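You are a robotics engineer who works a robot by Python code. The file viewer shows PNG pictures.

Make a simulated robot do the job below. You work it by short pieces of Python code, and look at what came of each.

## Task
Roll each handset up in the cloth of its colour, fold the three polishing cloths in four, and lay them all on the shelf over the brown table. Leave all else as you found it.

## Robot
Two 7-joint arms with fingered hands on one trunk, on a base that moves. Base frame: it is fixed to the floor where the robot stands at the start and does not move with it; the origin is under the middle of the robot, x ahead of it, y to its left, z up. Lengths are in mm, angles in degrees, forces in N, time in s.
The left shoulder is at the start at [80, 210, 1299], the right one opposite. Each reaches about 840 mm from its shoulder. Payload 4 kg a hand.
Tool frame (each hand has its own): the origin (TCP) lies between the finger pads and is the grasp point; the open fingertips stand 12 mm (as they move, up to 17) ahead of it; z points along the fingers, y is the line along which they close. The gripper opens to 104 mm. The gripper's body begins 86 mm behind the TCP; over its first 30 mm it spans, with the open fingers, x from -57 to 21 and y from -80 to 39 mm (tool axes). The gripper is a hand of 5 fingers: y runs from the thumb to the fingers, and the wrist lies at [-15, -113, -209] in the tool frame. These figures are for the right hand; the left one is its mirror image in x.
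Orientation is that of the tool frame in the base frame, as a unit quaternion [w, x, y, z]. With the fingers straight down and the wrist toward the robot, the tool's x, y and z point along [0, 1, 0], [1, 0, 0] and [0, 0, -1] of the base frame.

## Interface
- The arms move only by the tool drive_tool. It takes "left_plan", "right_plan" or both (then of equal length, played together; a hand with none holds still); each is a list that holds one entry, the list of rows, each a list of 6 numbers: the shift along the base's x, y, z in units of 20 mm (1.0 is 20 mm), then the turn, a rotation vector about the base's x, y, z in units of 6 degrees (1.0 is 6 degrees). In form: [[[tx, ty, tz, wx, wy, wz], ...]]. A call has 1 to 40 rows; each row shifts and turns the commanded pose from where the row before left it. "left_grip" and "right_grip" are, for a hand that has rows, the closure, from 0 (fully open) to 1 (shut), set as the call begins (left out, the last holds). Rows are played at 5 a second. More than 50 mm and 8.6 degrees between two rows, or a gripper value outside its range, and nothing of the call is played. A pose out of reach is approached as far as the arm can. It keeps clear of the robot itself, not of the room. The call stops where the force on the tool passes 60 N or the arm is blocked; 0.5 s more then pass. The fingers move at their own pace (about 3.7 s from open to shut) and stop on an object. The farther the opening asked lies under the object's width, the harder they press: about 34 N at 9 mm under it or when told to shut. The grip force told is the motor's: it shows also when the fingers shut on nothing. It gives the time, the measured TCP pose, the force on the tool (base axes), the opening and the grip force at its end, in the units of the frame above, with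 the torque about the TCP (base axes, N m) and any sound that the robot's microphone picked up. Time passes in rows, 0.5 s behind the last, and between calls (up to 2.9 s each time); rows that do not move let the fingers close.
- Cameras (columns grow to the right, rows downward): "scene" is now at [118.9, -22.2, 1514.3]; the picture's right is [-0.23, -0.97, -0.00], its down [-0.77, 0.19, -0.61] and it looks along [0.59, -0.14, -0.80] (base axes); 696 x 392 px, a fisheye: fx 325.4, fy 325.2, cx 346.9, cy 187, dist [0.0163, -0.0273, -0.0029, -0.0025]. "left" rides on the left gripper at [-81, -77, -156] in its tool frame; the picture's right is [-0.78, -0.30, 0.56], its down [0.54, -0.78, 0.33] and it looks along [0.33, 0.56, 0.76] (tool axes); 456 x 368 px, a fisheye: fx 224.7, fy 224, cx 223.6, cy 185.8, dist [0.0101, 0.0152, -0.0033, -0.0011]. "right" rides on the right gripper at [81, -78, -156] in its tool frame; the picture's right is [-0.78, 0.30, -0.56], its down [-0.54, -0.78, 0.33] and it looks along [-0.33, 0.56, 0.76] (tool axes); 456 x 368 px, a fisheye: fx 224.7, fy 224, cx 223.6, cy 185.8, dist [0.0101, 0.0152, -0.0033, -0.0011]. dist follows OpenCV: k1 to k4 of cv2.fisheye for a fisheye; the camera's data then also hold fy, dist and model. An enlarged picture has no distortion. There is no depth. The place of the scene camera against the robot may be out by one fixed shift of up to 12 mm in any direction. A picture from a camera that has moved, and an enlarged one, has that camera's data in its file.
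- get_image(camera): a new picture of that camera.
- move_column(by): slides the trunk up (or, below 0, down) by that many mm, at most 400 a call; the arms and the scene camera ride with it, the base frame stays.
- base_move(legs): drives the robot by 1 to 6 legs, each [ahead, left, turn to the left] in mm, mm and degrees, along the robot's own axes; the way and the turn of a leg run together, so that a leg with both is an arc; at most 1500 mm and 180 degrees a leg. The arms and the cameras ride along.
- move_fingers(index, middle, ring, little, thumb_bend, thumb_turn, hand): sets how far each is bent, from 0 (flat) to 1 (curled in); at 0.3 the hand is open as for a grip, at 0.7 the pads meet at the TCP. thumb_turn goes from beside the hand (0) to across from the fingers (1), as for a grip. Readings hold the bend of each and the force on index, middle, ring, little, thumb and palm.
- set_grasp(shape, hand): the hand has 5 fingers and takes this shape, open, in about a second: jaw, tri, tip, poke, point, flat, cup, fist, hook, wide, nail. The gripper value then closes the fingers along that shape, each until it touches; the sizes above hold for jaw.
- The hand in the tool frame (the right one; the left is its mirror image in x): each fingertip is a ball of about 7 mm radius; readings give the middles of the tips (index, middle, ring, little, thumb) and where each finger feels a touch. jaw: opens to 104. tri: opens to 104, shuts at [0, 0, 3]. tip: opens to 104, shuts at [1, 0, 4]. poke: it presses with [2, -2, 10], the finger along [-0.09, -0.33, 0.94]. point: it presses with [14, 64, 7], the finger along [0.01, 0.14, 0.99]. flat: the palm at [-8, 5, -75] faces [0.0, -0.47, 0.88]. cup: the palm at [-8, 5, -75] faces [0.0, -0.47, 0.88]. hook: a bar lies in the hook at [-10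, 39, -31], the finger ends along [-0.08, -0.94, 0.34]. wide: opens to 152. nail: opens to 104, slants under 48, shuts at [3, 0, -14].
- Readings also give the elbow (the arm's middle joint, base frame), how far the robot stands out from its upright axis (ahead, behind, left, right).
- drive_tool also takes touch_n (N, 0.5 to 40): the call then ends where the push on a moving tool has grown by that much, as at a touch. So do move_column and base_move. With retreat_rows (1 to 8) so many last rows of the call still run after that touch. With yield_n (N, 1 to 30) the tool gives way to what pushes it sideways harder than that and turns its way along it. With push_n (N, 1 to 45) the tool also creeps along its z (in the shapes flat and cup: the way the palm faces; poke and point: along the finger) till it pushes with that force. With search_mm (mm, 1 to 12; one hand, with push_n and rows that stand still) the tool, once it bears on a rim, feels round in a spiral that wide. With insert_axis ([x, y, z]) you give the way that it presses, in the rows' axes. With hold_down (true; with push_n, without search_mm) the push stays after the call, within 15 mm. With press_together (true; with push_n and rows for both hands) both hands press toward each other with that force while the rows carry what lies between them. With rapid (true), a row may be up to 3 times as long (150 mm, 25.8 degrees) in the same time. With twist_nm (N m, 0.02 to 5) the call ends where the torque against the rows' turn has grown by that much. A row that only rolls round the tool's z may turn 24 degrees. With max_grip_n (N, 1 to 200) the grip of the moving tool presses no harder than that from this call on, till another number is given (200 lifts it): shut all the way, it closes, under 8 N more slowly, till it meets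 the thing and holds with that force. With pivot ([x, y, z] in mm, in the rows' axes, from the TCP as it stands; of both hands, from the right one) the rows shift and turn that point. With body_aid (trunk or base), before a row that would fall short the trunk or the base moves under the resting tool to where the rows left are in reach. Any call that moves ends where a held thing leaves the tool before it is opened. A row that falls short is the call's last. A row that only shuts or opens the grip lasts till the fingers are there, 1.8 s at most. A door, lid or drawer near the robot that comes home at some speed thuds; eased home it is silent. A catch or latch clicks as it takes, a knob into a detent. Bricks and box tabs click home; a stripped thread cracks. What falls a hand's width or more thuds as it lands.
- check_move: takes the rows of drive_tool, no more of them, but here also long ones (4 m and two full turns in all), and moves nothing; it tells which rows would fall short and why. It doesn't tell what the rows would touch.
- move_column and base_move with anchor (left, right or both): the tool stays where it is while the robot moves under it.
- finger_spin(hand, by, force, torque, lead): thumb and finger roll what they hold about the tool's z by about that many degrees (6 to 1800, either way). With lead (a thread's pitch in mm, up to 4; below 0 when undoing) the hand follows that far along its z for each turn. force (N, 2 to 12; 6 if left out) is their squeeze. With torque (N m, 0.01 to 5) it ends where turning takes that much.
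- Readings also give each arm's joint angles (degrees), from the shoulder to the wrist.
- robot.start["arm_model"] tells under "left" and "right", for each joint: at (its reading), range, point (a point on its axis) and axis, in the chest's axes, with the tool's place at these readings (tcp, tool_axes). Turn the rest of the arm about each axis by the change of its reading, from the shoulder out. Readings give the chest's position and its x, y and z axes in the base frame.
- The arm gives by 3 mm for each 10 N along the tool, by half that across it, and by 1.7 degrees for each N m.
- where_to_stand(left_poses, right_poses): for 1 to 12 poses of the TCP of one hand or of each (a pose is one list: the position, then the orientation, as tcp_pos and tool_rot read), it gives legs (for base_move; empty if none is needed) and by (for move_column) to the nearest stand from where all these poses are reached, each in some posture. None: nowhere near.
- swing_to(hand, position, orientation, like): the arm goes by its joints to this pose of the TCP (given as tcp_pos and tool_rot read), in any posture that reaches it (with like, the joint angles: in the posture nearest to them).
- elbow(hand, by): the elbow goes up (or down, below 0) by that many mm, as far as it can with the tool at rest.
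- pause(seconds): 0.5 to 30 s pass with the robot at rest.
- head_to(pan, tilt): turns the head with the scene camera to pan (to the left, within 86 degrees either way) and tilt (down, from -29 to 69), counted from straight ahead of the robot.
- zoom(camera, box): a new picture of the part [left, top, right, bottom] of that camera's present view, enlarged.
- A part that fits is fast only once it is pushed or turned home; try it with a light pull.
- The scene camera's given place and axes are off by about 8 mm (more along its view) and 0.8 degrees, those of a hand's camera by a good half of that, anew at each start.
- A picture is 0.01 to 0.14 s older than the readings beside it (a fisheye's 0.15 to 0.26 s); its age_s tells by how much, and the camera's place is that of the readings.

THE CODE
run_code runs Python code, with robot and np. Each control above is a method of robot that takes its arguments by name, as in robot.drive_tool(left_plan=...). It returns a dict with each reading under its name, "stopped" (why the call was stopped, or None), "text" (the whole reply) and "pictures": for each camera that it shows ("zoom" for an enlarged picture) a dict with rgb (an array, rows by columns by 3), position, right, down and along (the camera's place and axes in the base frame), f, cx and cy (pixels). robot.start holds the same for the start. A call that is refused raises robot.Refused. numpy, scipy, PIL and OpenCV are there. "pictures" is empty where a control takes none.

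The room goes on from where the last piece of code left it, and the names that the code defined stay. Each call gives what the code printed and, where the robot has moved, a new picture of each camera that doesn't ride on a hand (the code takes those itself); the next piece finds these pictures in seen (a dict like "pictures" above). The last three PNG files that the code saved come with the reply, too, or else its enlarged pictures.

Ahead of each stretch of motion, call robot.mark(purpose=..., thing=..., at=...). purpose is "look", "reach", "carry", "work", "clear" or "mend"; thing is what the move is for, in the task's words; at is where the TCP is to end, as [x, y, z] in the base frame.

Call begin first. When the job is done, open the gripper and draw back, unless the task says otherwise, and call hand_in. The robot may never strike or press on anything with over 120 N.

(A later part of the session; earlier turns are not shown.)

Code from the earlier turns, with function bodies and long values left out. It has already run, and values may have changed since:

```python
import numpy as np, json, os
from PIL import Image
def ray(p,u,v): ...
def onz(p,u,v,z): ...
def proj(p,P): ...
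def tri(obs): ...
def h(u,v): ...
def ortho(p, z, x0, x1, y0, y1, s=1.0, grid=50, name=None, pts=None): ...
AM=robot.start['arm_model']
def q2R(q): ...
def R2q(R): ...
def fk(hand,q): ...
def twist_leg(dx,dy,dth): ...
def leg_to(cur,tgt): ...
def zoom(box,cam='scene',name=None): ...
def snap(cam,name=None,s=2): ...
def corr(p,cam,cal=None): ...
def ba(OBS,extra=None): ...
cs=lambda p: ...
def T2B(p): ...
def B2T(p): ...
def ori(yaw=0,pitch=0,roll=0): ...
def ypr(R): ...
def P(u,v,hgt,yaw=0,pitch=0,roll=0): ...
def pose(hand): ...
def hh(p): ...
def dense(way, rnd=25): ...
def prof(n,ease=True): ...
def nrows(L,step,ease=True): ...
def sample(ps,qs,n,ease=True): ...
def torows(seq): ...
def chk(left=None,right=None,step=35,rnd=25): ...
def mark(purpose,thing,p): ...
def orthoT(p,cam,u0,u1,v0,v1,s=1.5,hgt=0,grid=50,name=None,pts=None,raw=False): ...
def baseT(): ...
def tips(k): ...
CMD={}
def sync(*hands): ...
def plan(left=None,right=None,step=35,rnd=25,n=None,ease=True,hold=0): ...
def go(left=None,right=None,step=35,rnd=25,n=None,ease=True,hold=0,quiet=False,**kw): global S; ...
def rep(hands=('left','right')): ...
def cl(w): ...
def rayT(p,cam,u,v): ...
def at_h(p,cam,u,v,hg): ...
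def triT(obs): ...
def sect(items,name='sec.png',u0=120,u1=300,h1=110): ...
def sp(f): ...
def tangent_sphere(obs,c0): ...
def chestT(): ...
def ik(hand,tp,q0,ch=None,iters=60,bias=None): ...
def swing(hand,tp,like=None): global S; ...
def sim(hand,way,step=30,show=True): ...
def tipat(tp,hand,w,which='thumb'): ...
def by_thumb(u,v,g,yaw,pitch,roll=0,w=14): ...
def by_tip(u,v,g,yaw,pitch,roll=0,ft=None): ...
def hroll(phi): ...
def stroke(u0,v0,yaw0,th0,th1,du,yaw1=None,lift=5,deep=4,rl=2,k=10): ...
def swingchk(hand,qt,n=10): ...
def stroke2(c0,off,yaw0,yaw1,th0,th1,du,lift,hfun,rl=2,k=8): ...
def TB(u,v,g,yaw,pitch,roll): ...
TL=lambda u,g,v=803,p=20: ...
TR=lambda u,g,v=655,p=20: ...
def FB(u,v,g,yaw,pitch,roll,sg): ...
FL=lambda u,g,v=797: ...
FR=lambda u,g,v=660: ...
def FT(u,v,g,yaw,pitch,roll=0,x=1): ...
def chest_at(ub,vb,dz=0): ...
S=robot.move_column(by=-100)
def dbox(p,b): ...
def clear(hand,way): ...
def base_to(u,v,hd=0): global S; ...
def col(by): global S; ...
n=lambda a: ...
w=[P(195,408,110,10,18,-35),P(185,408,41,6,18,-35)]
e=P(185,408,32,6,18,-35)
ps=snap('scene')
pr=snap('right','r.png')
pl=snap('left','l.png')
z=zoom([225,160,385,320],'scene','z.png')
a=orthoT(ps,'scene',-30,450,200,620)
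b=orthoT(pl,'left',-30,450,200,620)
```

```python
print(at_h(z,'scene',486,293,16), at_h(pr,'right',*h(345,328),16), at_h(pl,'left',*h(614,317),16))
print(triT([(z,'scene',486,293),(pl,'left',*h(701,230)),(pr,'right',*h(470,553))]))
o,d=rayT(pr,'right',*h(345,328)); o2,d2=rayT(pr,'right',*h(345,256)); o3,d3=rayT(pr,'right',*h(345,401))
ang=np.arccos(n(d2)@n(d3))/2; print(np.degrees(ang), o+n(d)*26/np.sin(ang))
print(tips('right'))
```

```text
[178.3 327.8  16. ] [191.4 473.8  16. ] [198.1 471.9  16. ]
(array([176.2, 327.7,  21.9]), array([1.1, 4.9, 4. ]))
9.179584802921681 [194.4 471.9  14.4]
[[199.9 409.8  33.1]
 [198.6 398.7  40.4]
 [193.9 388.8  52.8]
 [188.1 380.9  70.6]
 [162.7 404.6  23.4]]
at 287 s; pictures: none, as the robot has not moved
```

```python
e=P(183,408,33.5,11,18,-35)
mark('carry','green handset',e)
go(right=[e],n=2)
RP=P(310,289,9,10,0,5); LP=P(315,508,9,-10,0,-5)
up=lambda p,dz,du=0,dv=0:(p[0]+np.array([du,dv,dz],float),p[1])
wr=[P(183,412,85,11,16,-32),P(260,330,85,10,6,-10),up(RP,36)]
wl=[P(150,600,170,-15,6,-4),P(280,530,90,-10,0,-5),up(LP,36)]
sim('right',wr); sim('left',wl); clear('right',wr); clear('left',wl)
def pts_of(hand,p):
    sg=1 if hand=='right' else -1
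    return [(p[0]+p[1].apply(t),r) for t,r in (([-15*sg,-113,-209],55),([81*sg,-78,-156],24),([35*sg,-90,-175],18),([-15*sg,-68,-150],40),([-15*sg,5,-85],40),([-12*sg,35,-35],25),([0,-40,-30],20))]
def gap(left,right):
    D={k:dense([CMD[k]]+list(w),25) for k,w in (('left',left),('right',right))}
    a=sample(*D['left'],30,True); b=sample(*D['right'],30,True)
    g=[min(np.linalg.norm(x-y)-r1-r2 for x,r1 in pts_of('left',p) for y,r2 in pts_of('right',q)) for p,q in zip(a,b)]
    print('hand gap min',round(min(g)),'at',int(np.argmin(g)),'end',round(g[-1]))
gap(wl,wr)
```

```text
R [182.2 408.7  35.1] ypr [ 11.1  18.1 -35.2] F [0.4 0.  1.1] w 15.2 gf 28.2 ff [11.8, 6.8, 5.7, 0.0, 25.3, 0.0] q [-13, 29, -63, 60, -39, -80, 64]
end [ 17.  41. -46.  54.  26. -48.  11.   0.] min [-13.  28. -63.  54. -39. -82.  11.   0.] max [ 17.  41. -46.  78.  26. -48.  64.   0.] elbow [-77.  129.9 257.2]
end [-28.  42.  47.  52. -11. -51. -23.   0.] min [ -38.   10.   47.   52.  -11. -109.  -40.    0.] max [-25.  42.  64. 131.  33. -51. -23.   0.] elbow [-87.8 513.6 261.8]
right clear (shelf, table): {'wrist': (85, 115), 'cam': (123, 63), 'neck': (100, 100), 'back': (115, 73), 'fing': (159, 56)}
left clear (shelf, table): {'wrist': (80, 197), 'cam': (119, 183), 'neck': (93, 155), 'back': (96, 92), 'fing': (136, 57)}
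hand gap min 54 at 23 end 66
at 288 s; pictures: scene
```

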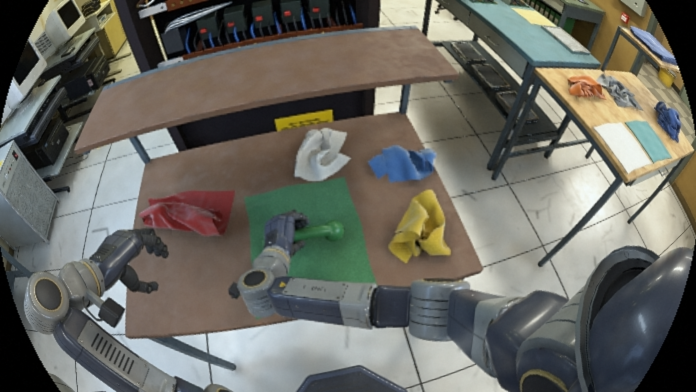

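```python
mark('clear','green handset',CMD['right'])
go(right=[up(CMD['right'],-1)],n=1,hold=3,right_grip=cl(46))
mark('reach','green cloth',RP)
go(left=wl,right=wr,step=35,left_grip=cl(46))
ps=snap('scene'); pr=snap('right'); pl=snap('left')
def trio(u0,u1,v0,v1,s=1.3,hg=0,name='o.png',cams=('scene','left','right')):
    D={'scene':ps,'left':pl,'right':pr}
    pts=list(tips('left'))+list(tips('right'))
    Image.fromarray(np.hstack([np.array(orthoT(D[c],c,u0,u1,v0,v1,s=s,hgt=hg,pts=pts)) for c in cams])).save(name)
def both(name='h.png',s=1.6):
    im=np.hstack([pl['rgb'],pr['rgb']]); Image.fromarray(im).resize((int(im.shape[1]*s),int(im.shape[0]*s)),Image.LANCZOS).save(name)
def look():
    global ps,pl,pr
    ps=snap('scene'); pr=snap('right'); pl=snap('left')
trio(100,420,220,580); both(s=2)
```

```text
R [182.5 408.3  33.9] ypr [ 11.1  18.1 -35.2] F [-0.2  2.1  0.4] w 47.1 gf 0.1 ff [0.0, 0.0, 0.1, 0.1, 0.0, 0.0] q [-13, 29, -63, 60, -39, -80, 64]
L [314.3 507.   45.2] ypr [-10.    0.   -5.1] F [ 0.8 -1.2 -0.2] w 45.2 gf 0.0 ff [0.0, 0.1, 0.0, 0.0, 0.0, 0.1] q [-28, 41, 45, 54, -10, -52, -22]
R [309.4 289.3  45.5] ypr [10.1  0.1  4.9] F [-1.3 -0.7  1.8] w 46.7 gf 0.0 ff [0.0, 0.0, 0.0, 0.0, 0.0, 0.0] q [17, 40, -45, 56, 25, -49, 12]
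at 293 s; pictures: scene, o.png, h.png
```

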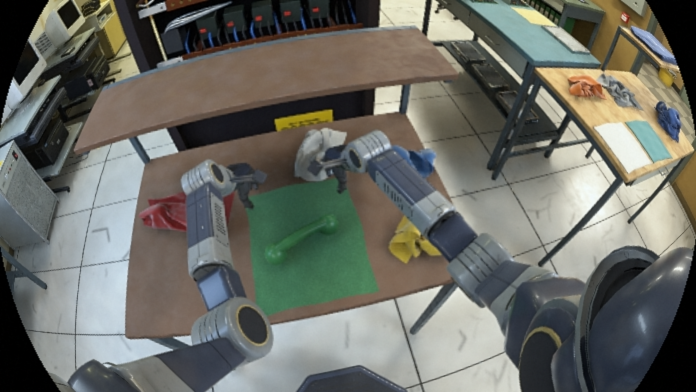

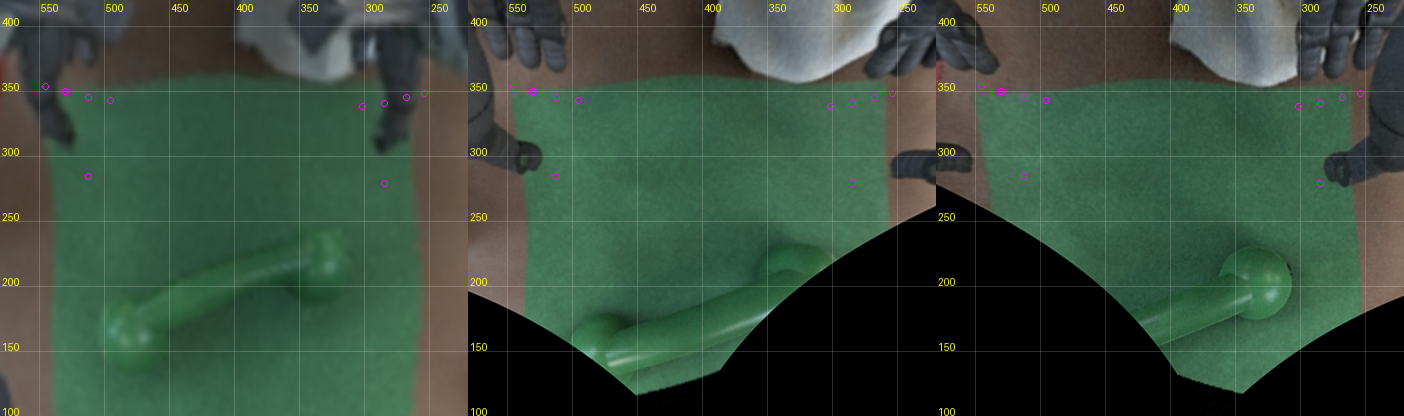

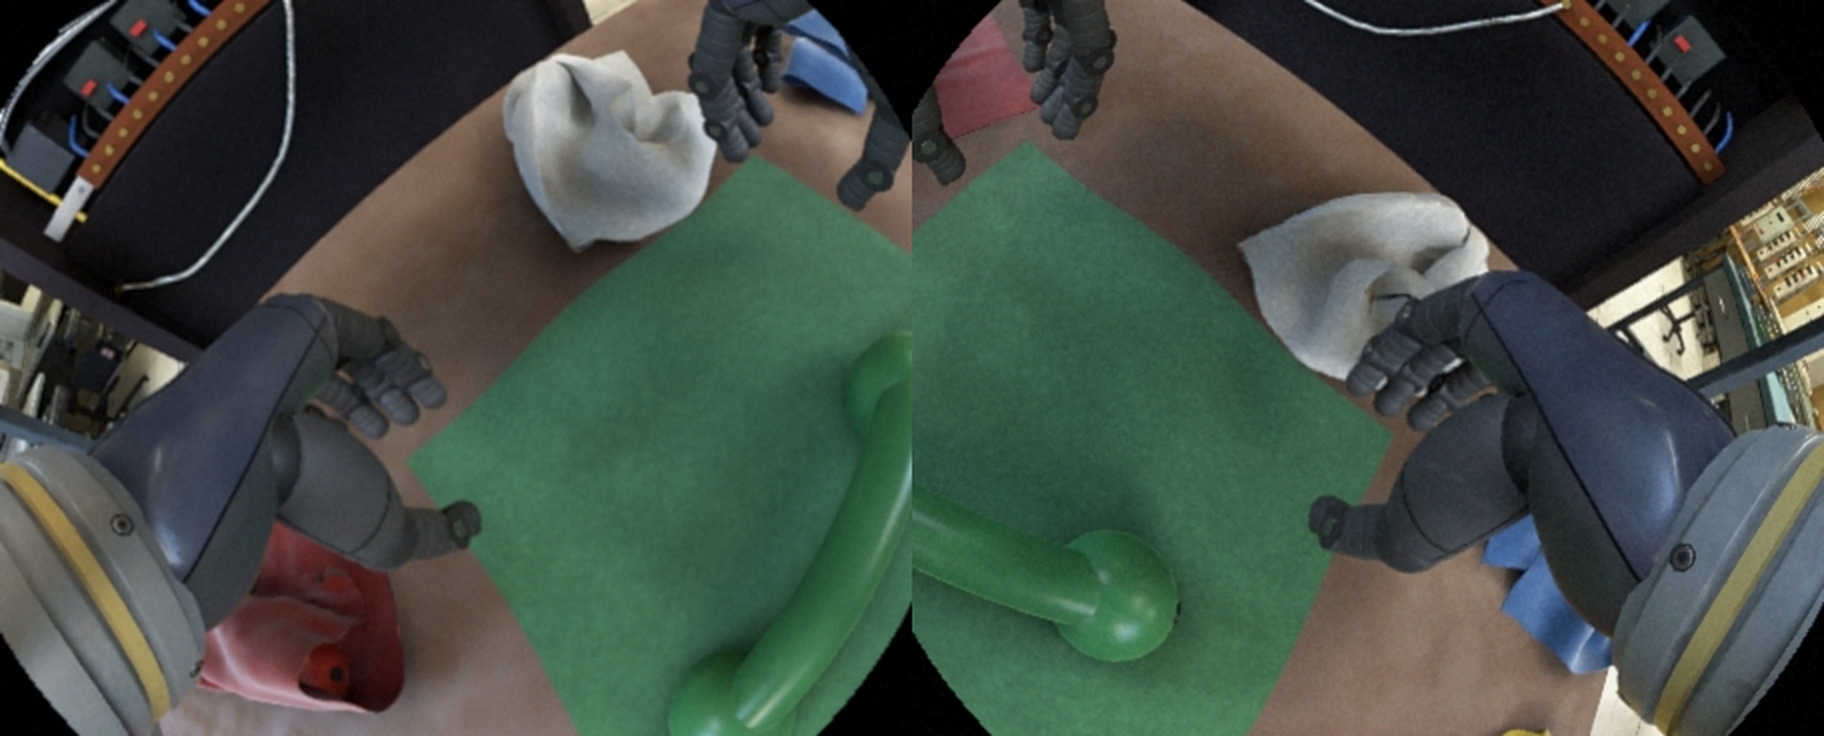

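```python
z=zoom([240,170,380,310],'scene','z.png')
print(at_h(pr,'right',*h(205,595),16), at_h(pl,'left',*h(718,702),16))
```

```text
[205.6 334.2  16. ] [162.9 475.9  16. ]
at 293 s; pictures: z.png
```

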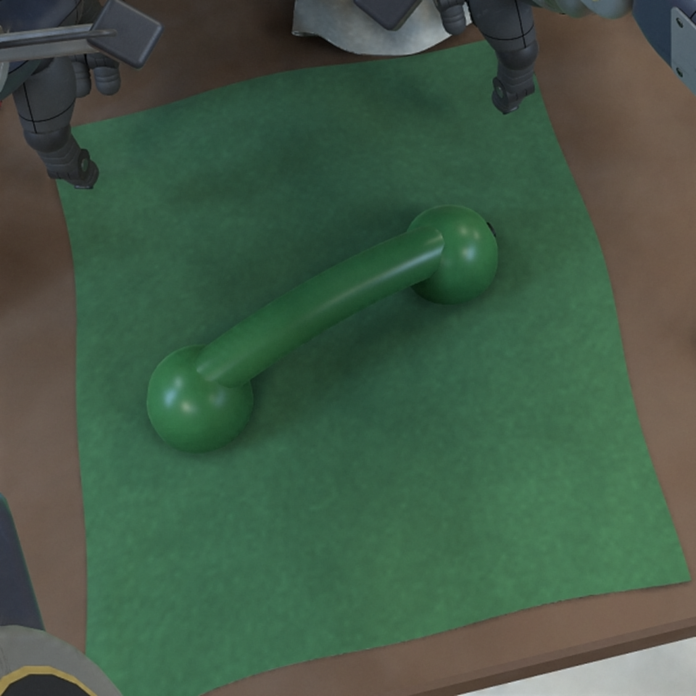

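```python
print(triT([(z,'scene',199,398),(pl,'left',*h(718,702))]), triT([(z,'scene',451,254),(pr,'right',*h(205,595))]))
print(at_h(z,'scene',199,398,16),at_h(z,'scene',451,254,16))
for k in ('left','right'): print(S[k+'_fingertips'])
```

```text
(array([158.8, 477. ,   2.3]), array([0.4, 0.4])) (array([205.4, 334.9,  14. ]), array([0.8, 0.8]))
[151.8 474.7  16. ] [204.3 335.8  16. ]
[[-6.5, 30.2, 3.8], [10.7, 29.6, 4.1], [28.4, 30.7, 0.1], [43.4, 32.1, -12.3], [0.2, -30.3, 2.4]]
[[6.2, 30.4, 3.4], [-11.0, 29.8, 3.8], [-27.6, 30.9, -0.2], [-41.6, 32.0, -11.5], [0.4, -31.1, 3.3]]
at 293 s; pictures: none, as the robot has not moved
```

```python
w=[P(250,480,76,-7,0,-2),P(163,437,76,-5,0,0),P(163,437,31.5,-5,0,0)]
sim('left',w); gap(w,[CMD['right']])
mark('mend','green handset',P(203,440,31.5,-5,0,0))
go(left=w,step=30,rnd=20)
go(left=[P(203,440,31.5,-5,0,0)],n=7)
look(); z=zoom([240,170,380,310],'scene','z.png'); both()
```

```text
end [-64.  15.  46.  84. -20. -58.  16.   0.] min [-64.  15.  45.  53. -20. -65. -22.   0.] max [-27.  41.  46.  88. -10. -52.  16.   0.] elbow [-232.7  551.6  199.9]
hand gap min 48 at 8 end 88
L [161.8 436.4  32.1] ypr [-4.9 -0.1 -0. ] F [ 0.8  0.2 -0.4] w 45.6 gf 0.0 ff [0.1, 0.0, 0.0, 0.1, 0.1, 0.1] q [-64, 14, 45, 84, -20, -58, 16]
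L [201.9 439.2  32.3] ypr [-4.9 -0.1 -0. ] F [ 0.  -0.7  0.1] w 46.0 gf 0.2 ff [0.1, 0.0, 0.1, 0.0, 0.5, 0.1] q [-57, 23, 47, 76, -22, -56, 8]
at 297 s; pictures: scene, z.png, h.png
```

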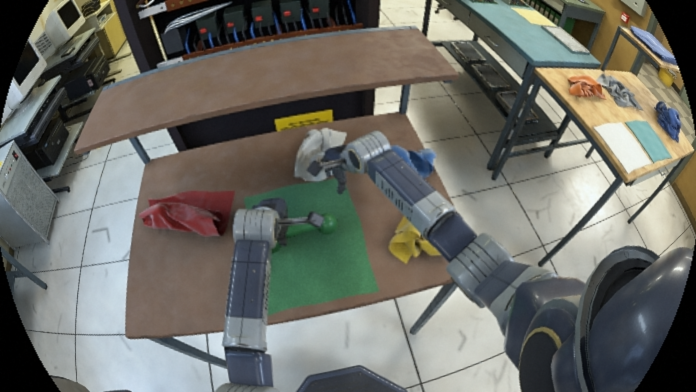

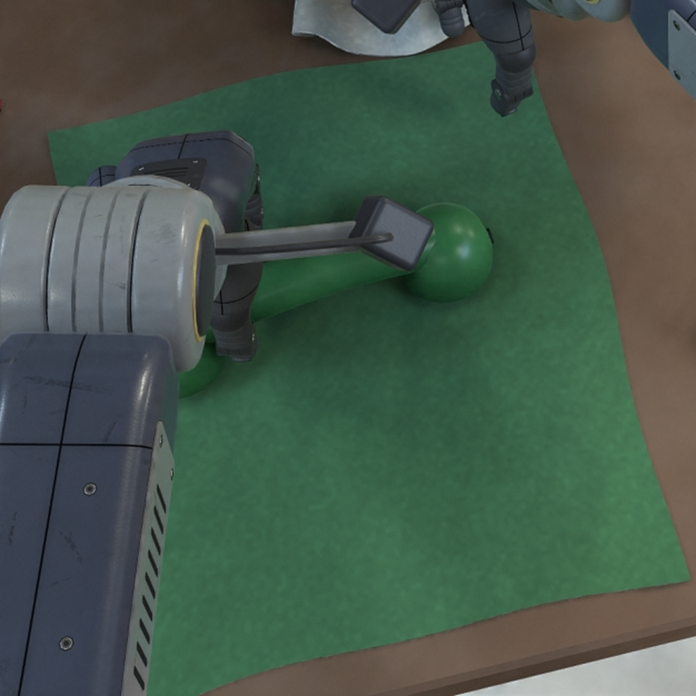

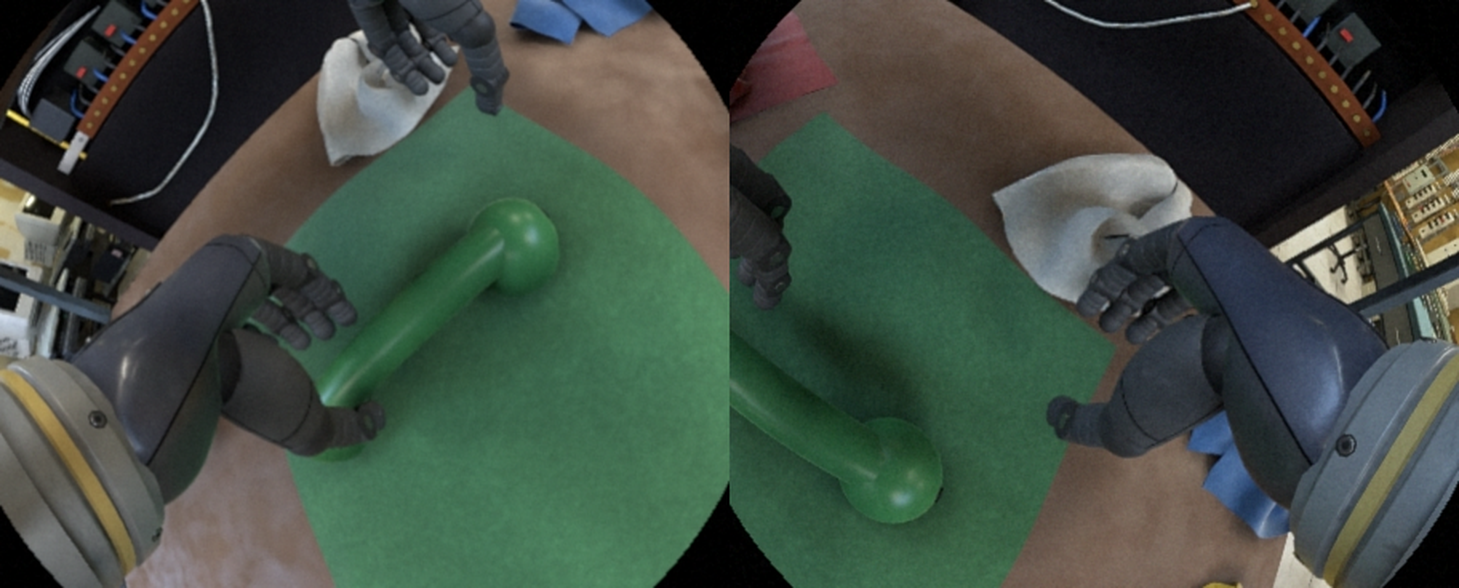

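```python
LP=P(312,513,9,-10,0,-5); RP=P(310,289,9,10,0,5)
mark('reach','green cloth',LP)
go(left=[P(196,439,36,-5,0,0),P(197,441,78,-5,0,0),P(270,495,72,-9,0,-4),up(LP,22)],step=32,rnd=18)
go(left=[LP],right=[RP],n=5,hold=1)
print(tips('left'),tips('right'))
```

```text
L [310.5 512.1  31.1] ypr [-9.7 -0.3 -4.9] F [ 0.3 -0.9 -1.3] w 46.0 gf 0.0 ff [0.0, 0.0, 0.0, 0.0, 0.1, 0.1] q [-28, 40, 47, 53, -10, -50, -23]
L [311.8 512.3  11.8] ypr [-9.6  0.2 -4.8] F [ 0.4 -1.2  3.5] w 46.0 gf 0.0 ff [0.0, 0.1, 0.0, 0.1, 0.0, 0.1] q [-27, 40, 46, 48, -9, -46, -24]
R [310.6 289.3  12.2] ypr [10.1  0.6  4.9] F [0.2 1.4 8.5] w 47.1 gf 0.1 ff [0.0, 0.0, 0.0, 0.0, 0.1, 0.1] q [15, 39, -45, 49, 25, -42, 10]
[[340.4 500.5   8.7]
 [342.8 518.1   8.6]
 [346.8 535.1   9.4]
 [350.8 550.6  20.5]
 [281.9 517.4   9.3]] [[339.4 301.    9.7]
 [340.9 284.    7.3]
 [345.9 267.6  10.4]
 [349.4 253.1  20.5]
 [279.9 284.6   8.6]]
at 301 s; pictures: scene
```

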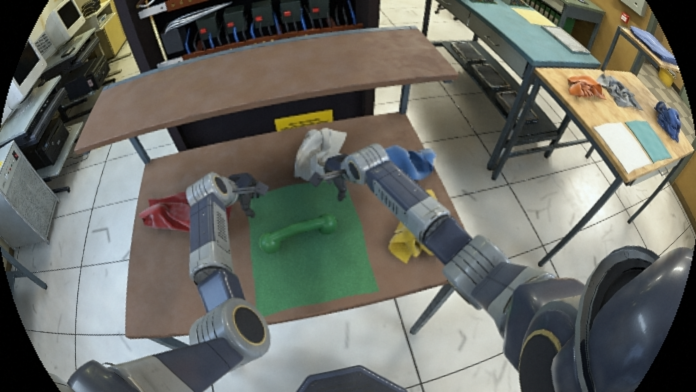

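```python
mark('work','green cloth',LP)
go(left=[up(LP,-1.2)],right=[up(RP,0.3)],n=1,hold=9,left_grip=1,right_grip=1,max_grip_n=12)
look(); both(s=2)
```

```text
L [312.  511.4  12.2] ypr [-9.7  0.1 -4.9] F [-0.4 -2.7  5.4] w 0.0 gf 12.2 ff [0.0, 0.0, 0.0, 0.1, 0.0, 0.0] q [-26, 40, 46, 48, -9, -46, -24]
R [310.4 290.7  12.5] ypr [10.2  0.5  5. ] F [-1.5  0.   6.4] w 0.0 gf 11.9 ff [0.0, 0.0, 0.0, 0.1, 0.1, 0.0] q [14, 39, -45, 49, 26, -42, 10]
at 304 s; pictures: scene, h.png
```

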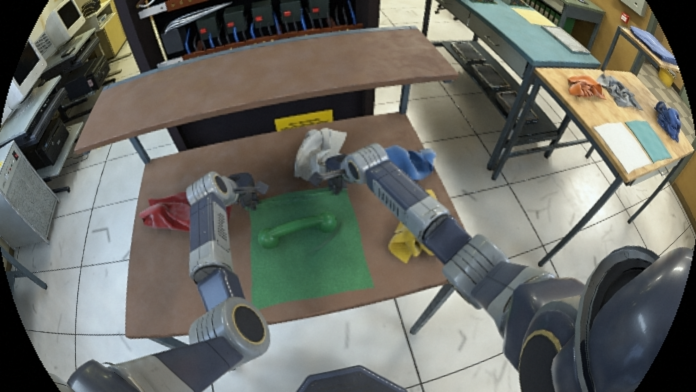

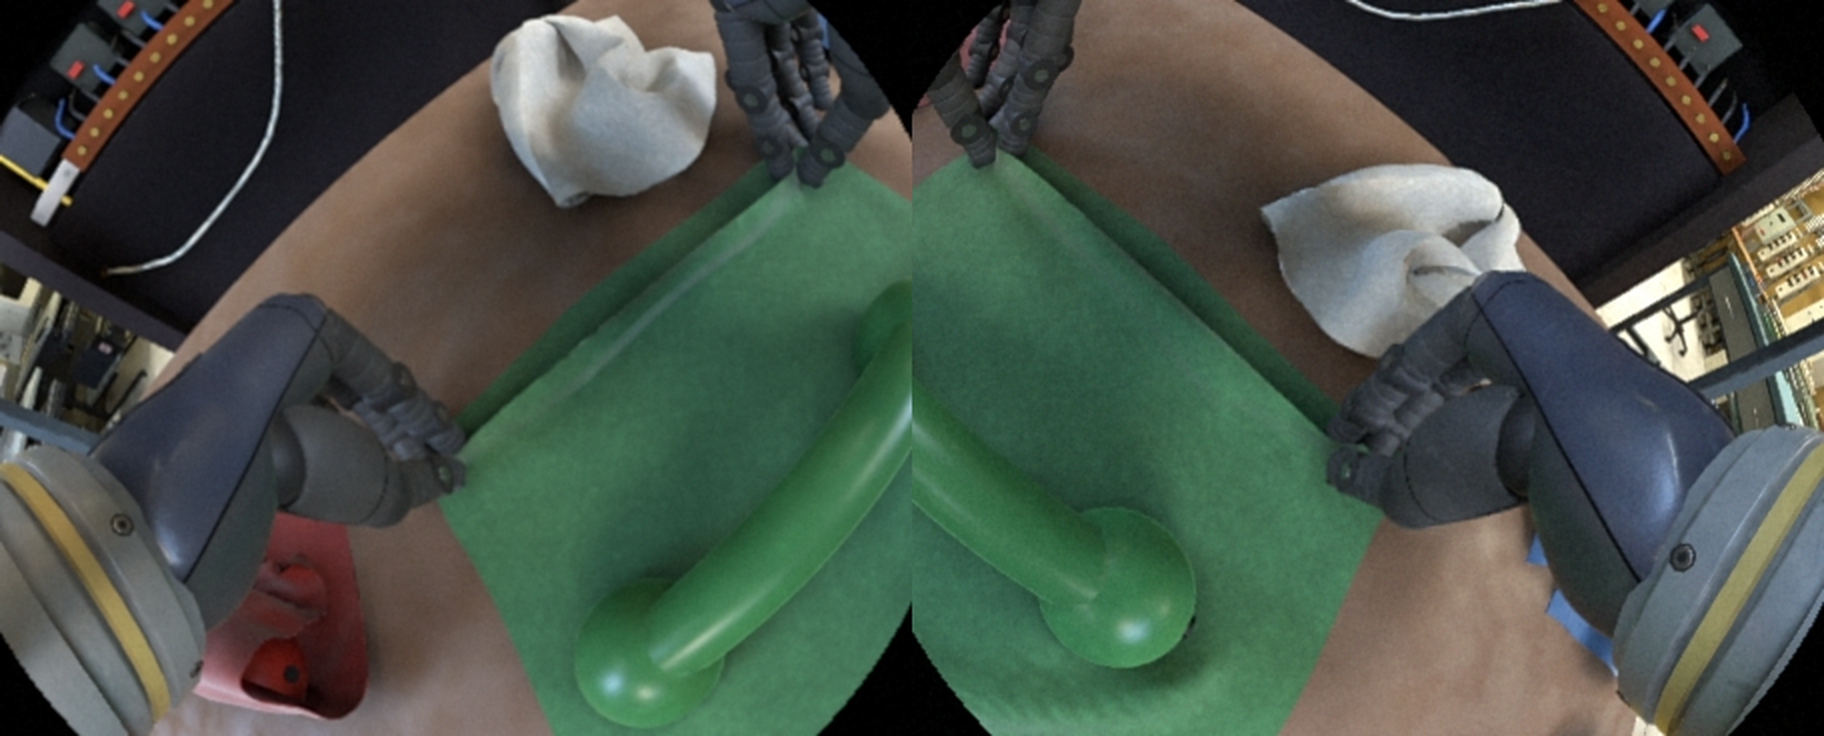

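```python
z=zoom([240,170,380,310],'scene','z.png')
print(at_h(pr,'right',*h(207,587),16), at_h(pl,'left',*h(650,652),16))
orthoT(z,'scene',-20,380,230,580,s=2,name='o.png');
```

```text
[211.1 337.2  16. ] [198.8 485.4  16. ]
at 304 s; pictures: z.png, o.png
```

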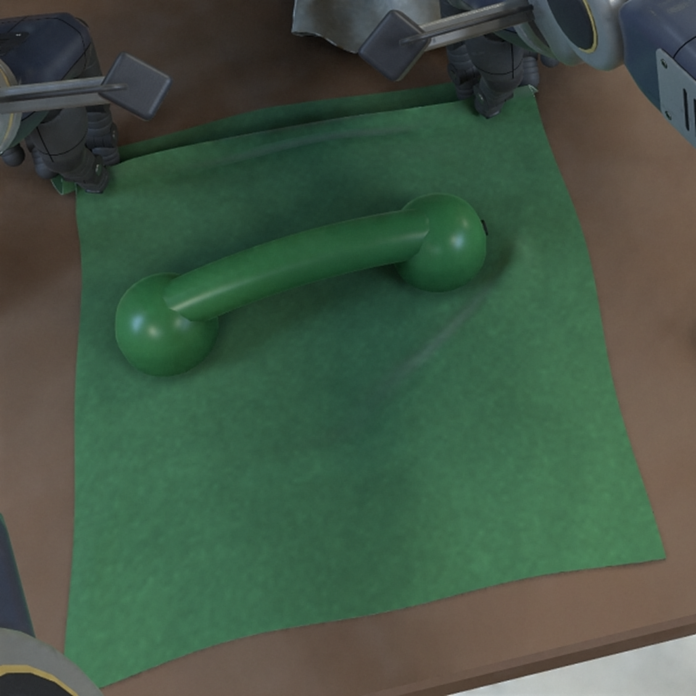

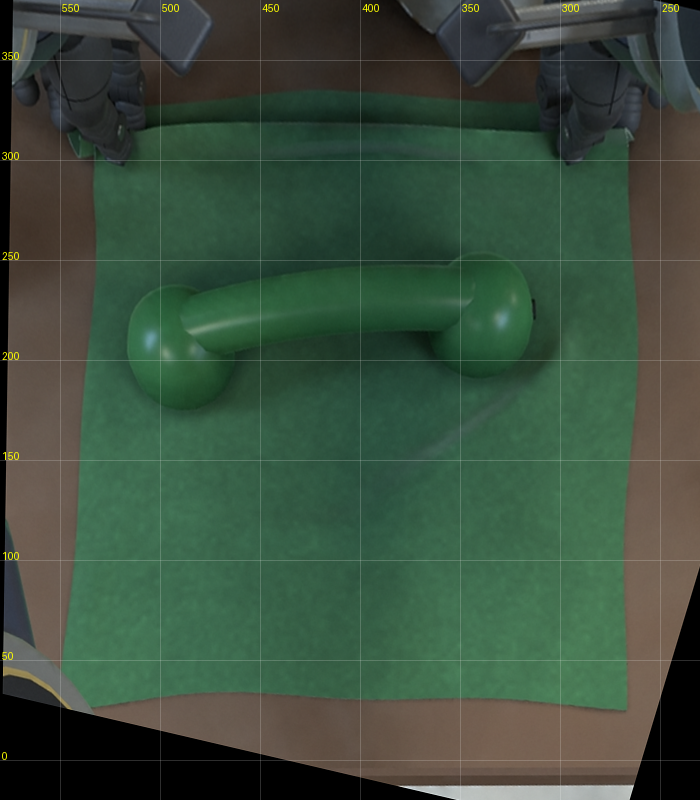

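```python
arc=[(298,42,3,10),(262,72,10,11),(218,84,18,13),(176,68,25,15),(150,36,28,16)]
wl=[P(u,513,hg,-y,p,-5) for u,hg,p,y in arc]; wr=[P(u,289,hg,y,p,5) for u,hg,p,y in arc]
sim('left',wl); sim('right',wr); gap(wl,wr); clear('left',wl)
r=robot.check_move(**plan(wl,wr,22)); print(r['text'])
```

```text
end [-57. -16.  39.  90.  22. -13.  -8.   0.] min [-58. -16.  39.  46.  -9. -52. -25.   0.] max [-25.  41.  50.  93.  22. -13.  -8.   0.] elbow [-313.3  691.7  209.6]
end [ 45. -15. -35.  90.  52. -31. -66.   0.] min [ 14. -15. -50.  47.  15. -47. -66.   0.] max [ 48.  40. -35.  93.  52. -31.  11.   0.] elbow [-324.   252.7  207.8]
hand gap min 71 at 0 end 127
left clear (shelf, table): {'wrist': (100, 113), 'cam': (144, 119), 'neck': (120, 97), 'back': (130, 55), 'fing': (170, 20)}
every row is in reach
left fingertips at the last pose, as now bent (base frame): [[1001.0, -71.0, 857.0], [1017.0, -75.0, 856.0], [1034.0, -78.0, 856.0], [1050.0, -81.0, 866.0], [1010.0, -64.0, 851.0]]
right fingertips at the last pose, as now bent (base frame): [[795.0, -60.0, 857.0], [776.0, -64.0, 856.0], [759.0, -65.0, 855.0], [743.0, -65.0, 866.0], [785.0, -53.0, 852.0]]
at 304 s; pictures: scene
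```

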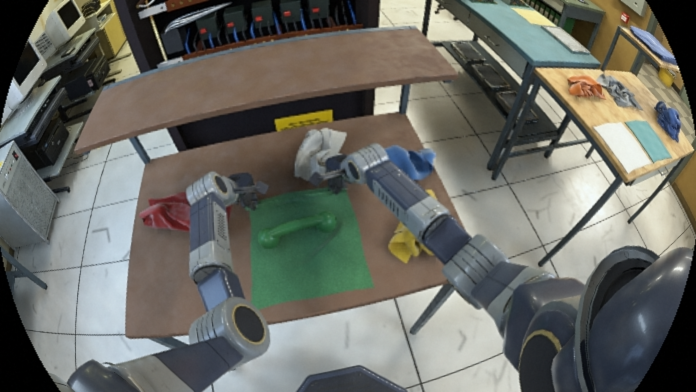

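```python
arc=[(298,42,3,10),(262,72,8,12),(218,84,15,15),(176,68,21,18),(152,40,24,20)]
wl=[P(u,513,hg,-y,p,-5) for u,hg,p,y in arc]; wr=[P(u,289,hg,y,p,5) for u,hg,p,y in arc]
mark('work','green cloth',wr[-1])
go(left=wl,right=wr,step=20)
look(); both(s=2); z=zoom([240,170,380,310],'scene','z.png')
```

```text
L [150.7 511.7  41.3] ypr [-20.1  24.3  -5. ] F [ 1.4 -2.7  0.8] w 0.0 gf 11.5 ff [0.0, 0.1, 0.0, 0.1, 0.0, 0.0] q [-56, -13, 42, 92, 36, -24, -26]
R [150.8 290.3  40.7] ypr [20.1 24.2  4.7] F [0.9 3.1 1.9] w 0.0 gf 12.7 ff [0.1, 0.1, 0.0, 0.0, 0.1, 0.0] q [47, -12, -38, 92, 45, -38, -58]
at 307 s; pictures: scene, h.png, z.png
```

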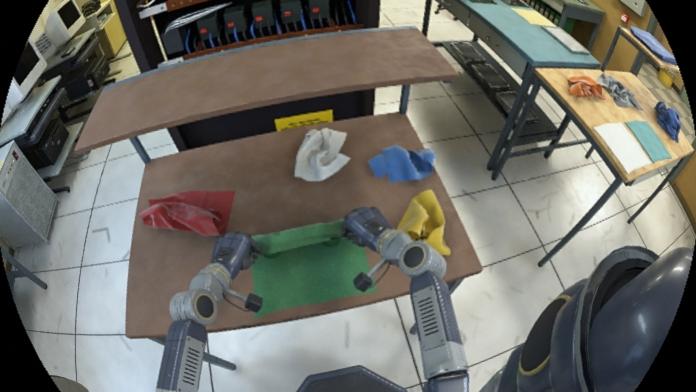

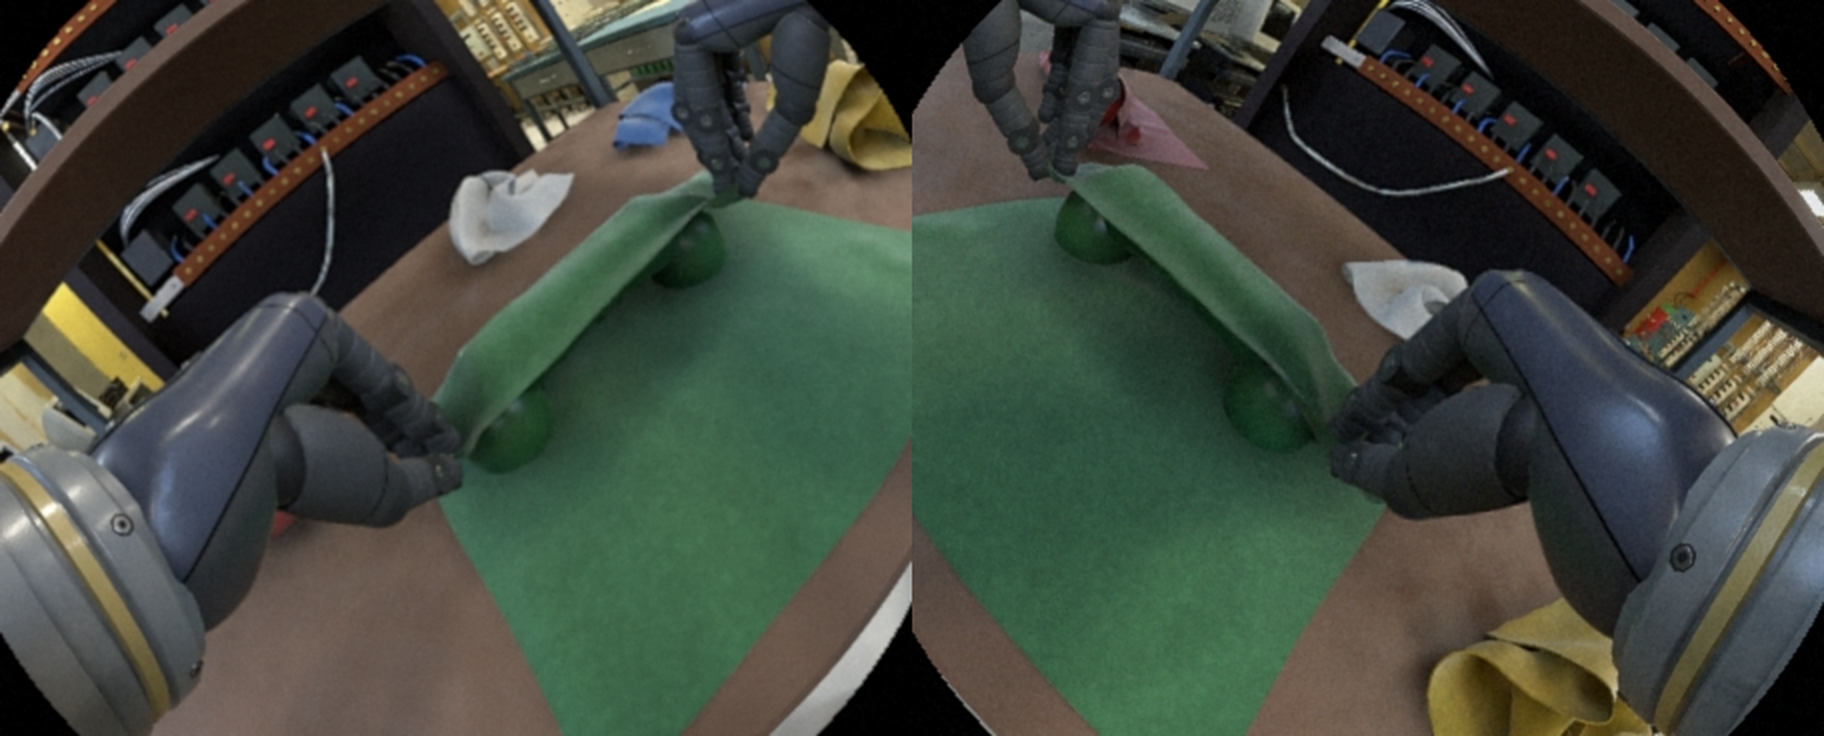

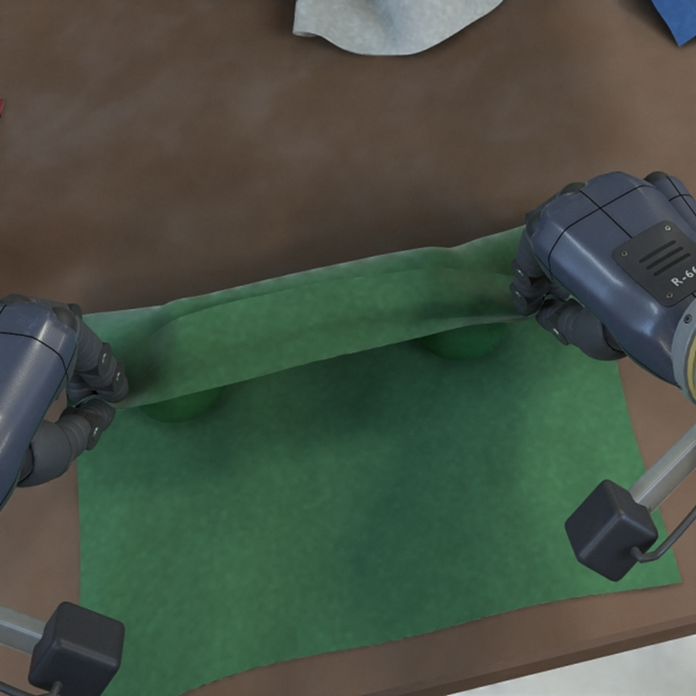

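```python
print(triT([(pl,'left',*h(507,428)),(pr,'right',*h(185,228))]),triT([(pl,'left',*h(688,250)),(pr,'right',*h(358,405))]))
print(at_h(pl,'left',*h(507,428),16),at_h(pr,'right',*h(358,405),16))
a=orthoT(z,'scene',-20,280,230,580,s=1.5); b=orthoT(pl,'left',-20,280,230,580,s=1.5); c=orthoT(pr,'right',-20,280,230,580,s=1.5)
Image.fromarray(np.hstack([np.array(a),np.array(b),np.array(c)])).save('o.png')
z1=zoom([190,70,380,260],'left','z1.png'); z2=zoom([60,60,250,250],'right','z2.png')
```

```text
(array([172.1, 484.5,   9.5]), array([0.5, 0.5])) (array([170.4, 335.2,  10. ]), array([1.9, 1.9]))
[163.5 485.1  16. ] [160.3 333.7  16. ]
at 307 s; pictures: o.png, z1.png, z2.png
```

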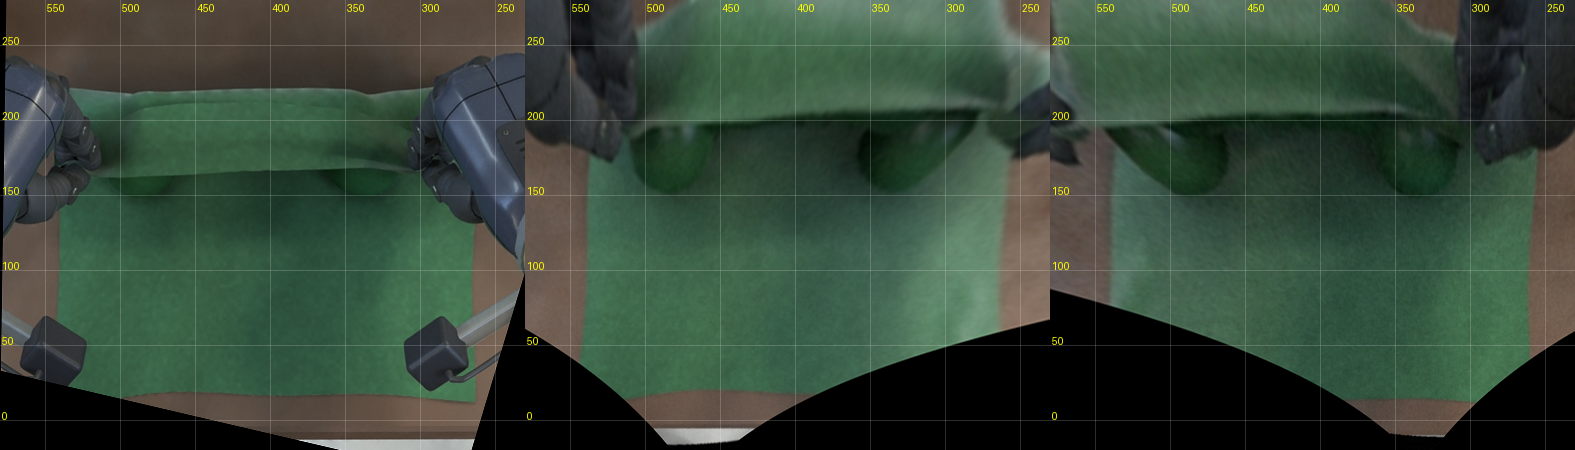

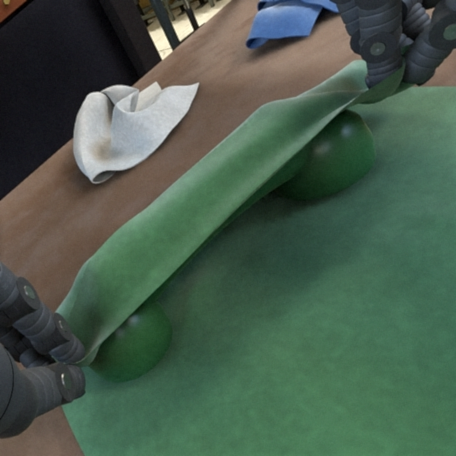

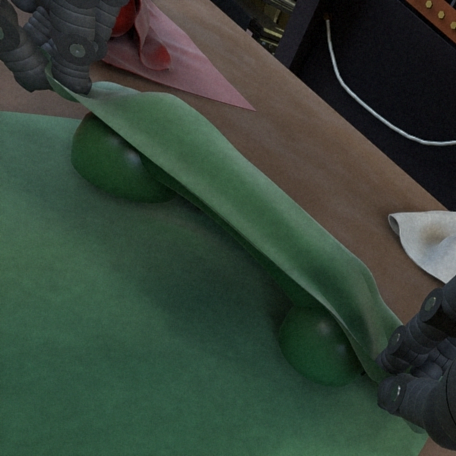

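```python
def simat(hand,way,ch,q0=None,step=30,start=None,bias=None):
    pts=[start or CMD[hand]]+list(way)
    ps_,qs_=dense(pts,15); seq=sample(ps_,qs_,nrows(len(ps_)-1,step)); q=q0 if q0 is not None else S[hand+'_joint angles']; out=[]
    for tp in seq:
        q,e,el=ik(hand,tp,q,ch=ch,iters=30,bias=bias); out.append(np.r_[q,e,el])
    return np.array(out)
print(AM['right']['range'])
wr3=[P(95,293,11,20,24,5),P(20,290,50,25,30,5),P(-15,290,2,28,38,0),P(20,290,70,22,25,3),P(80,290,105,15,8,5),P(135,290,90,10,-10,5),P(160,290,40,10,-20,5)]
for ub in (-330,-380,-430):
  for dz in (0,70,140):
    o=simat('right',wr3,chest_at(ub,406,dz)); print(ub,dz,'min',o.min(0).round().astype(int).tolist(),'max',o.max(0).round().astype(int).tolist())
```

```text
[[-107.0, 107.0], [-66.0, 124.0], [-147.0, 147.0], [2.0, 147.0], [-164.0, 164.0], [-115.0, 115.0], [-172.0, 172.0]]
-330 0 min [33, -40, -80, 77, 5, -77, -122, 0, -413, 89, 199] max [65, 35, -4, 116, 88, -38, 23, 0, -122, 329, 276]
-330 70 min [31, -35, -87, 66, 6, -65, -134, 0, -390, 99, 265] max [74, 32, -5, 104, 92, -30, 21, 0, -128, 322, 329]
-330 140 min [25, -28, -79, 49, 8, -64, -148, 0, -369, 106, 334] max [71, 33, -7, 89, 97, -23, 21, 0, -116, 307, 379]
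-380 0 min [24, -32, -72, 64, 11, -73, -117, 0, -424, 88, 194] max [64, 42, -13, 110, 82, -32, 22, 0, -130, 324, 266]
-380 70 min [21, -28, -80, 52, 13, -61, -130, 0, -407, 94, 264] max [66, 41, -16, 97, 89, -22, 21, 0, -130, 313, 332]
-380 140 min [10, -20, -58, 33, 13, -57, -147, 0, -395, 127, 334] max [51, 39, -19, 82, 116, -17, 15, 0, -125, 274, 394]
-430 0 min [16, -26, -78, 48, 17, -68, -112, 0, -435, 82, 195] max [70, 51, -26, 102, 77, -26, 22, 0, -138, 318, 296]
-430 70 min [10, -21, -77, 33, 17, -57, -127, 0, -420, 92, 264] max [73, 49, -30, 89, 86, -14, 21, 0, -135, 302, 362]
-430 140 min [-9, -10, -36, 2, 16, -48, -149, 0, -414, 158, 334] max [41, 56, -23, 74, 127, -18, 6, 76, -111, 230, 453]
at 307 s; pictures: none, as the robot has not moved
```

```python
wl=[P(140,517,24,-20,24,-5),P(137,517,11,-20,24,-5)]; wr=[P(140,293,24,20,24,5),P(137,293,11,20,24,5)]
mark('work','green cloth',wr[-1])
go(left=wl,right=wr,n=7)
print(tips('left'),tips('right'))
look(); both(s=2); z=zoom([240,170,380,310],'scene','z.png')
```

```text
L [135.9 513.6  19. ] ypr [-19.8  25.   -5.4] F [ 0.4 -5.   9.4] w 0.0 gf 12.2 ff [0.0, 0.1, 0.1, 0.0, 0.0, 0.0] q [-58, -17, 41, 89, 41, -16, -28]
R [135.9 295.1  17.5] ypr [19.9 24.8  5.3] F [ 0.3  5.4 11.8] w 0.0 gf 12.0 ff [0.1, 0.0, 0.0, 0.0, 0.0, 0.1] q [46, -14, -35, 88, 52, -35, -68]
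[[142.1 505.8  17.9]
 [143.4 522.5  15. ]
 [146.7 539.   16.5]
 [150.1 555.5  26.8]
 [131.2 515.1  12.6]] [[140.8 304.2  15.5]
 [144.9 286.5  14.8]
 [146.5 269.4  14.2]
 [149.1 254.7  26.1]
 [132.6 294.3  13.4]]
at 309 s; pictures: scene, h.png, z.png
```

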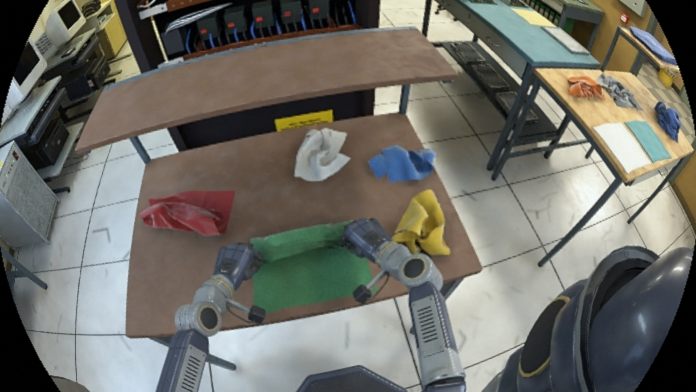

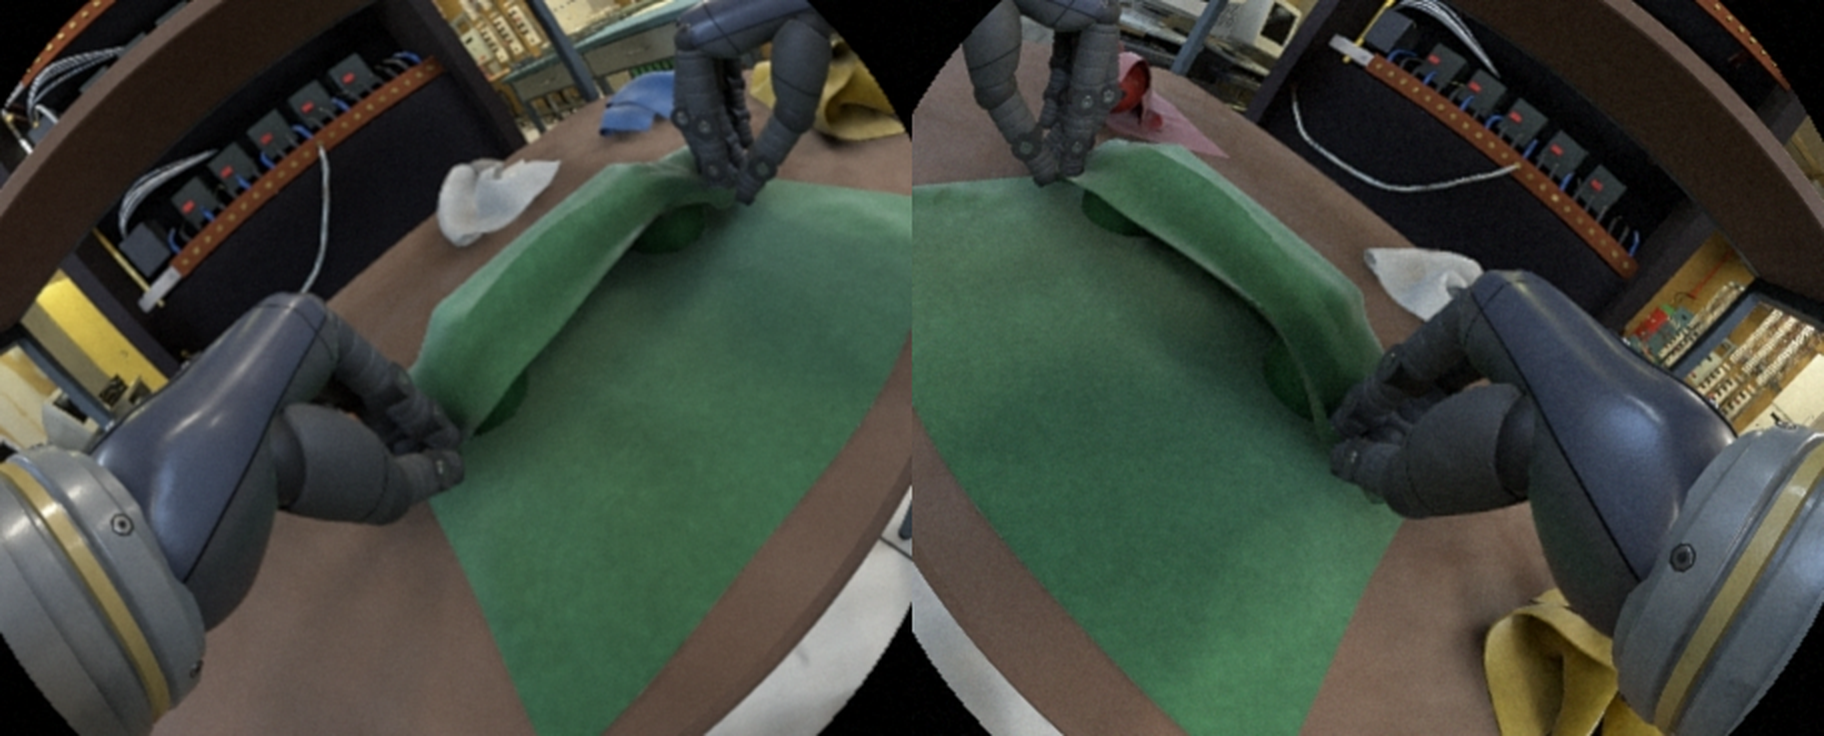

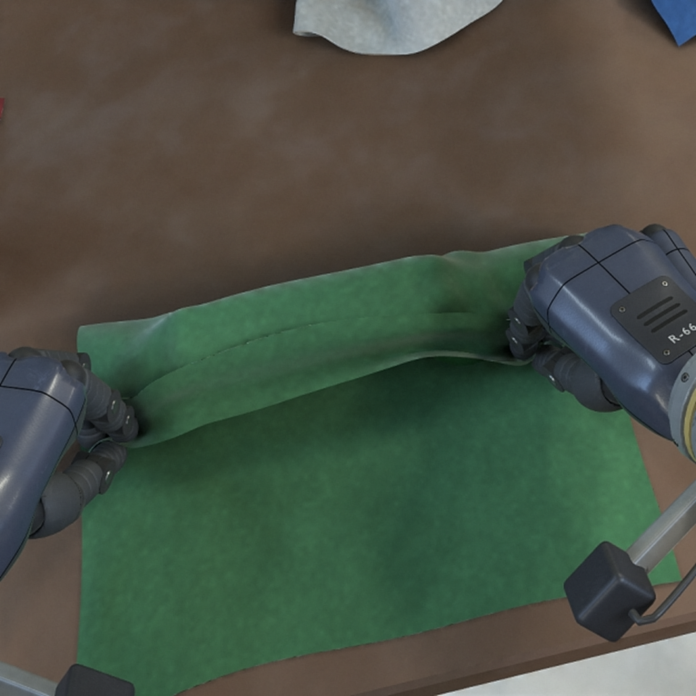

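```python
mark('work','green cloth',P(88,295,17))
go(left=[P(137,514,13.5,-20,24,-5)],right=[P(137,295.5,13,20,24,5)],n=1)
S=robot.base_move(legs=[[-48,0,0]]); print(S['stopped'],baseT()); rep()
look(); both(s=2); z=zoom([240,170,380,310],'scene','z.png')
```

```text
L [136.2 512.4  19.2] ypr [-19.9  24.8  -5.3] F [ 0.1 -1.8  6.6] w 0.0 gf 11.6 ff [0.1, 0.0, 0.0, 0.0, 0.0, 0.0] q [-57, -16, 40, 89, 40, -17, -27]
R [136.4 296.3  17.9] ypr [19.8 24.7  5.1] F [0.3 0.7 8.6] w 0.0 gf 11.8 ff [0.0, 0.0, 0.0, 0.0, 0.1, 0.0] q [48, -15, -37, 89, 51, -36, -67]
None [-377.7  400.    -0.1]
L [ 87.7 514.   14.6] ypr [-19.9  24.1  -4.9] F [0.5 0.6 0.1] w 0.0 gf 11.8 ff [0.0, 0.0, 0.0, 0.0, 0.1, 0.0] q [-56, -16, 40, 89, 39, -17, -27]
R [ 87.7 296.2  14.1] ypr [20.  24.2  4.9] F [-0.   0.4  1.5] w 0.0 gf 11.9 ff [0.1, 0.0, 0.1, 0.0, 0.1, 0.0] q [48, -15, -37, 88, 50, -36, -67]
at 311 s; pictures: scene, h.png, z.png
```

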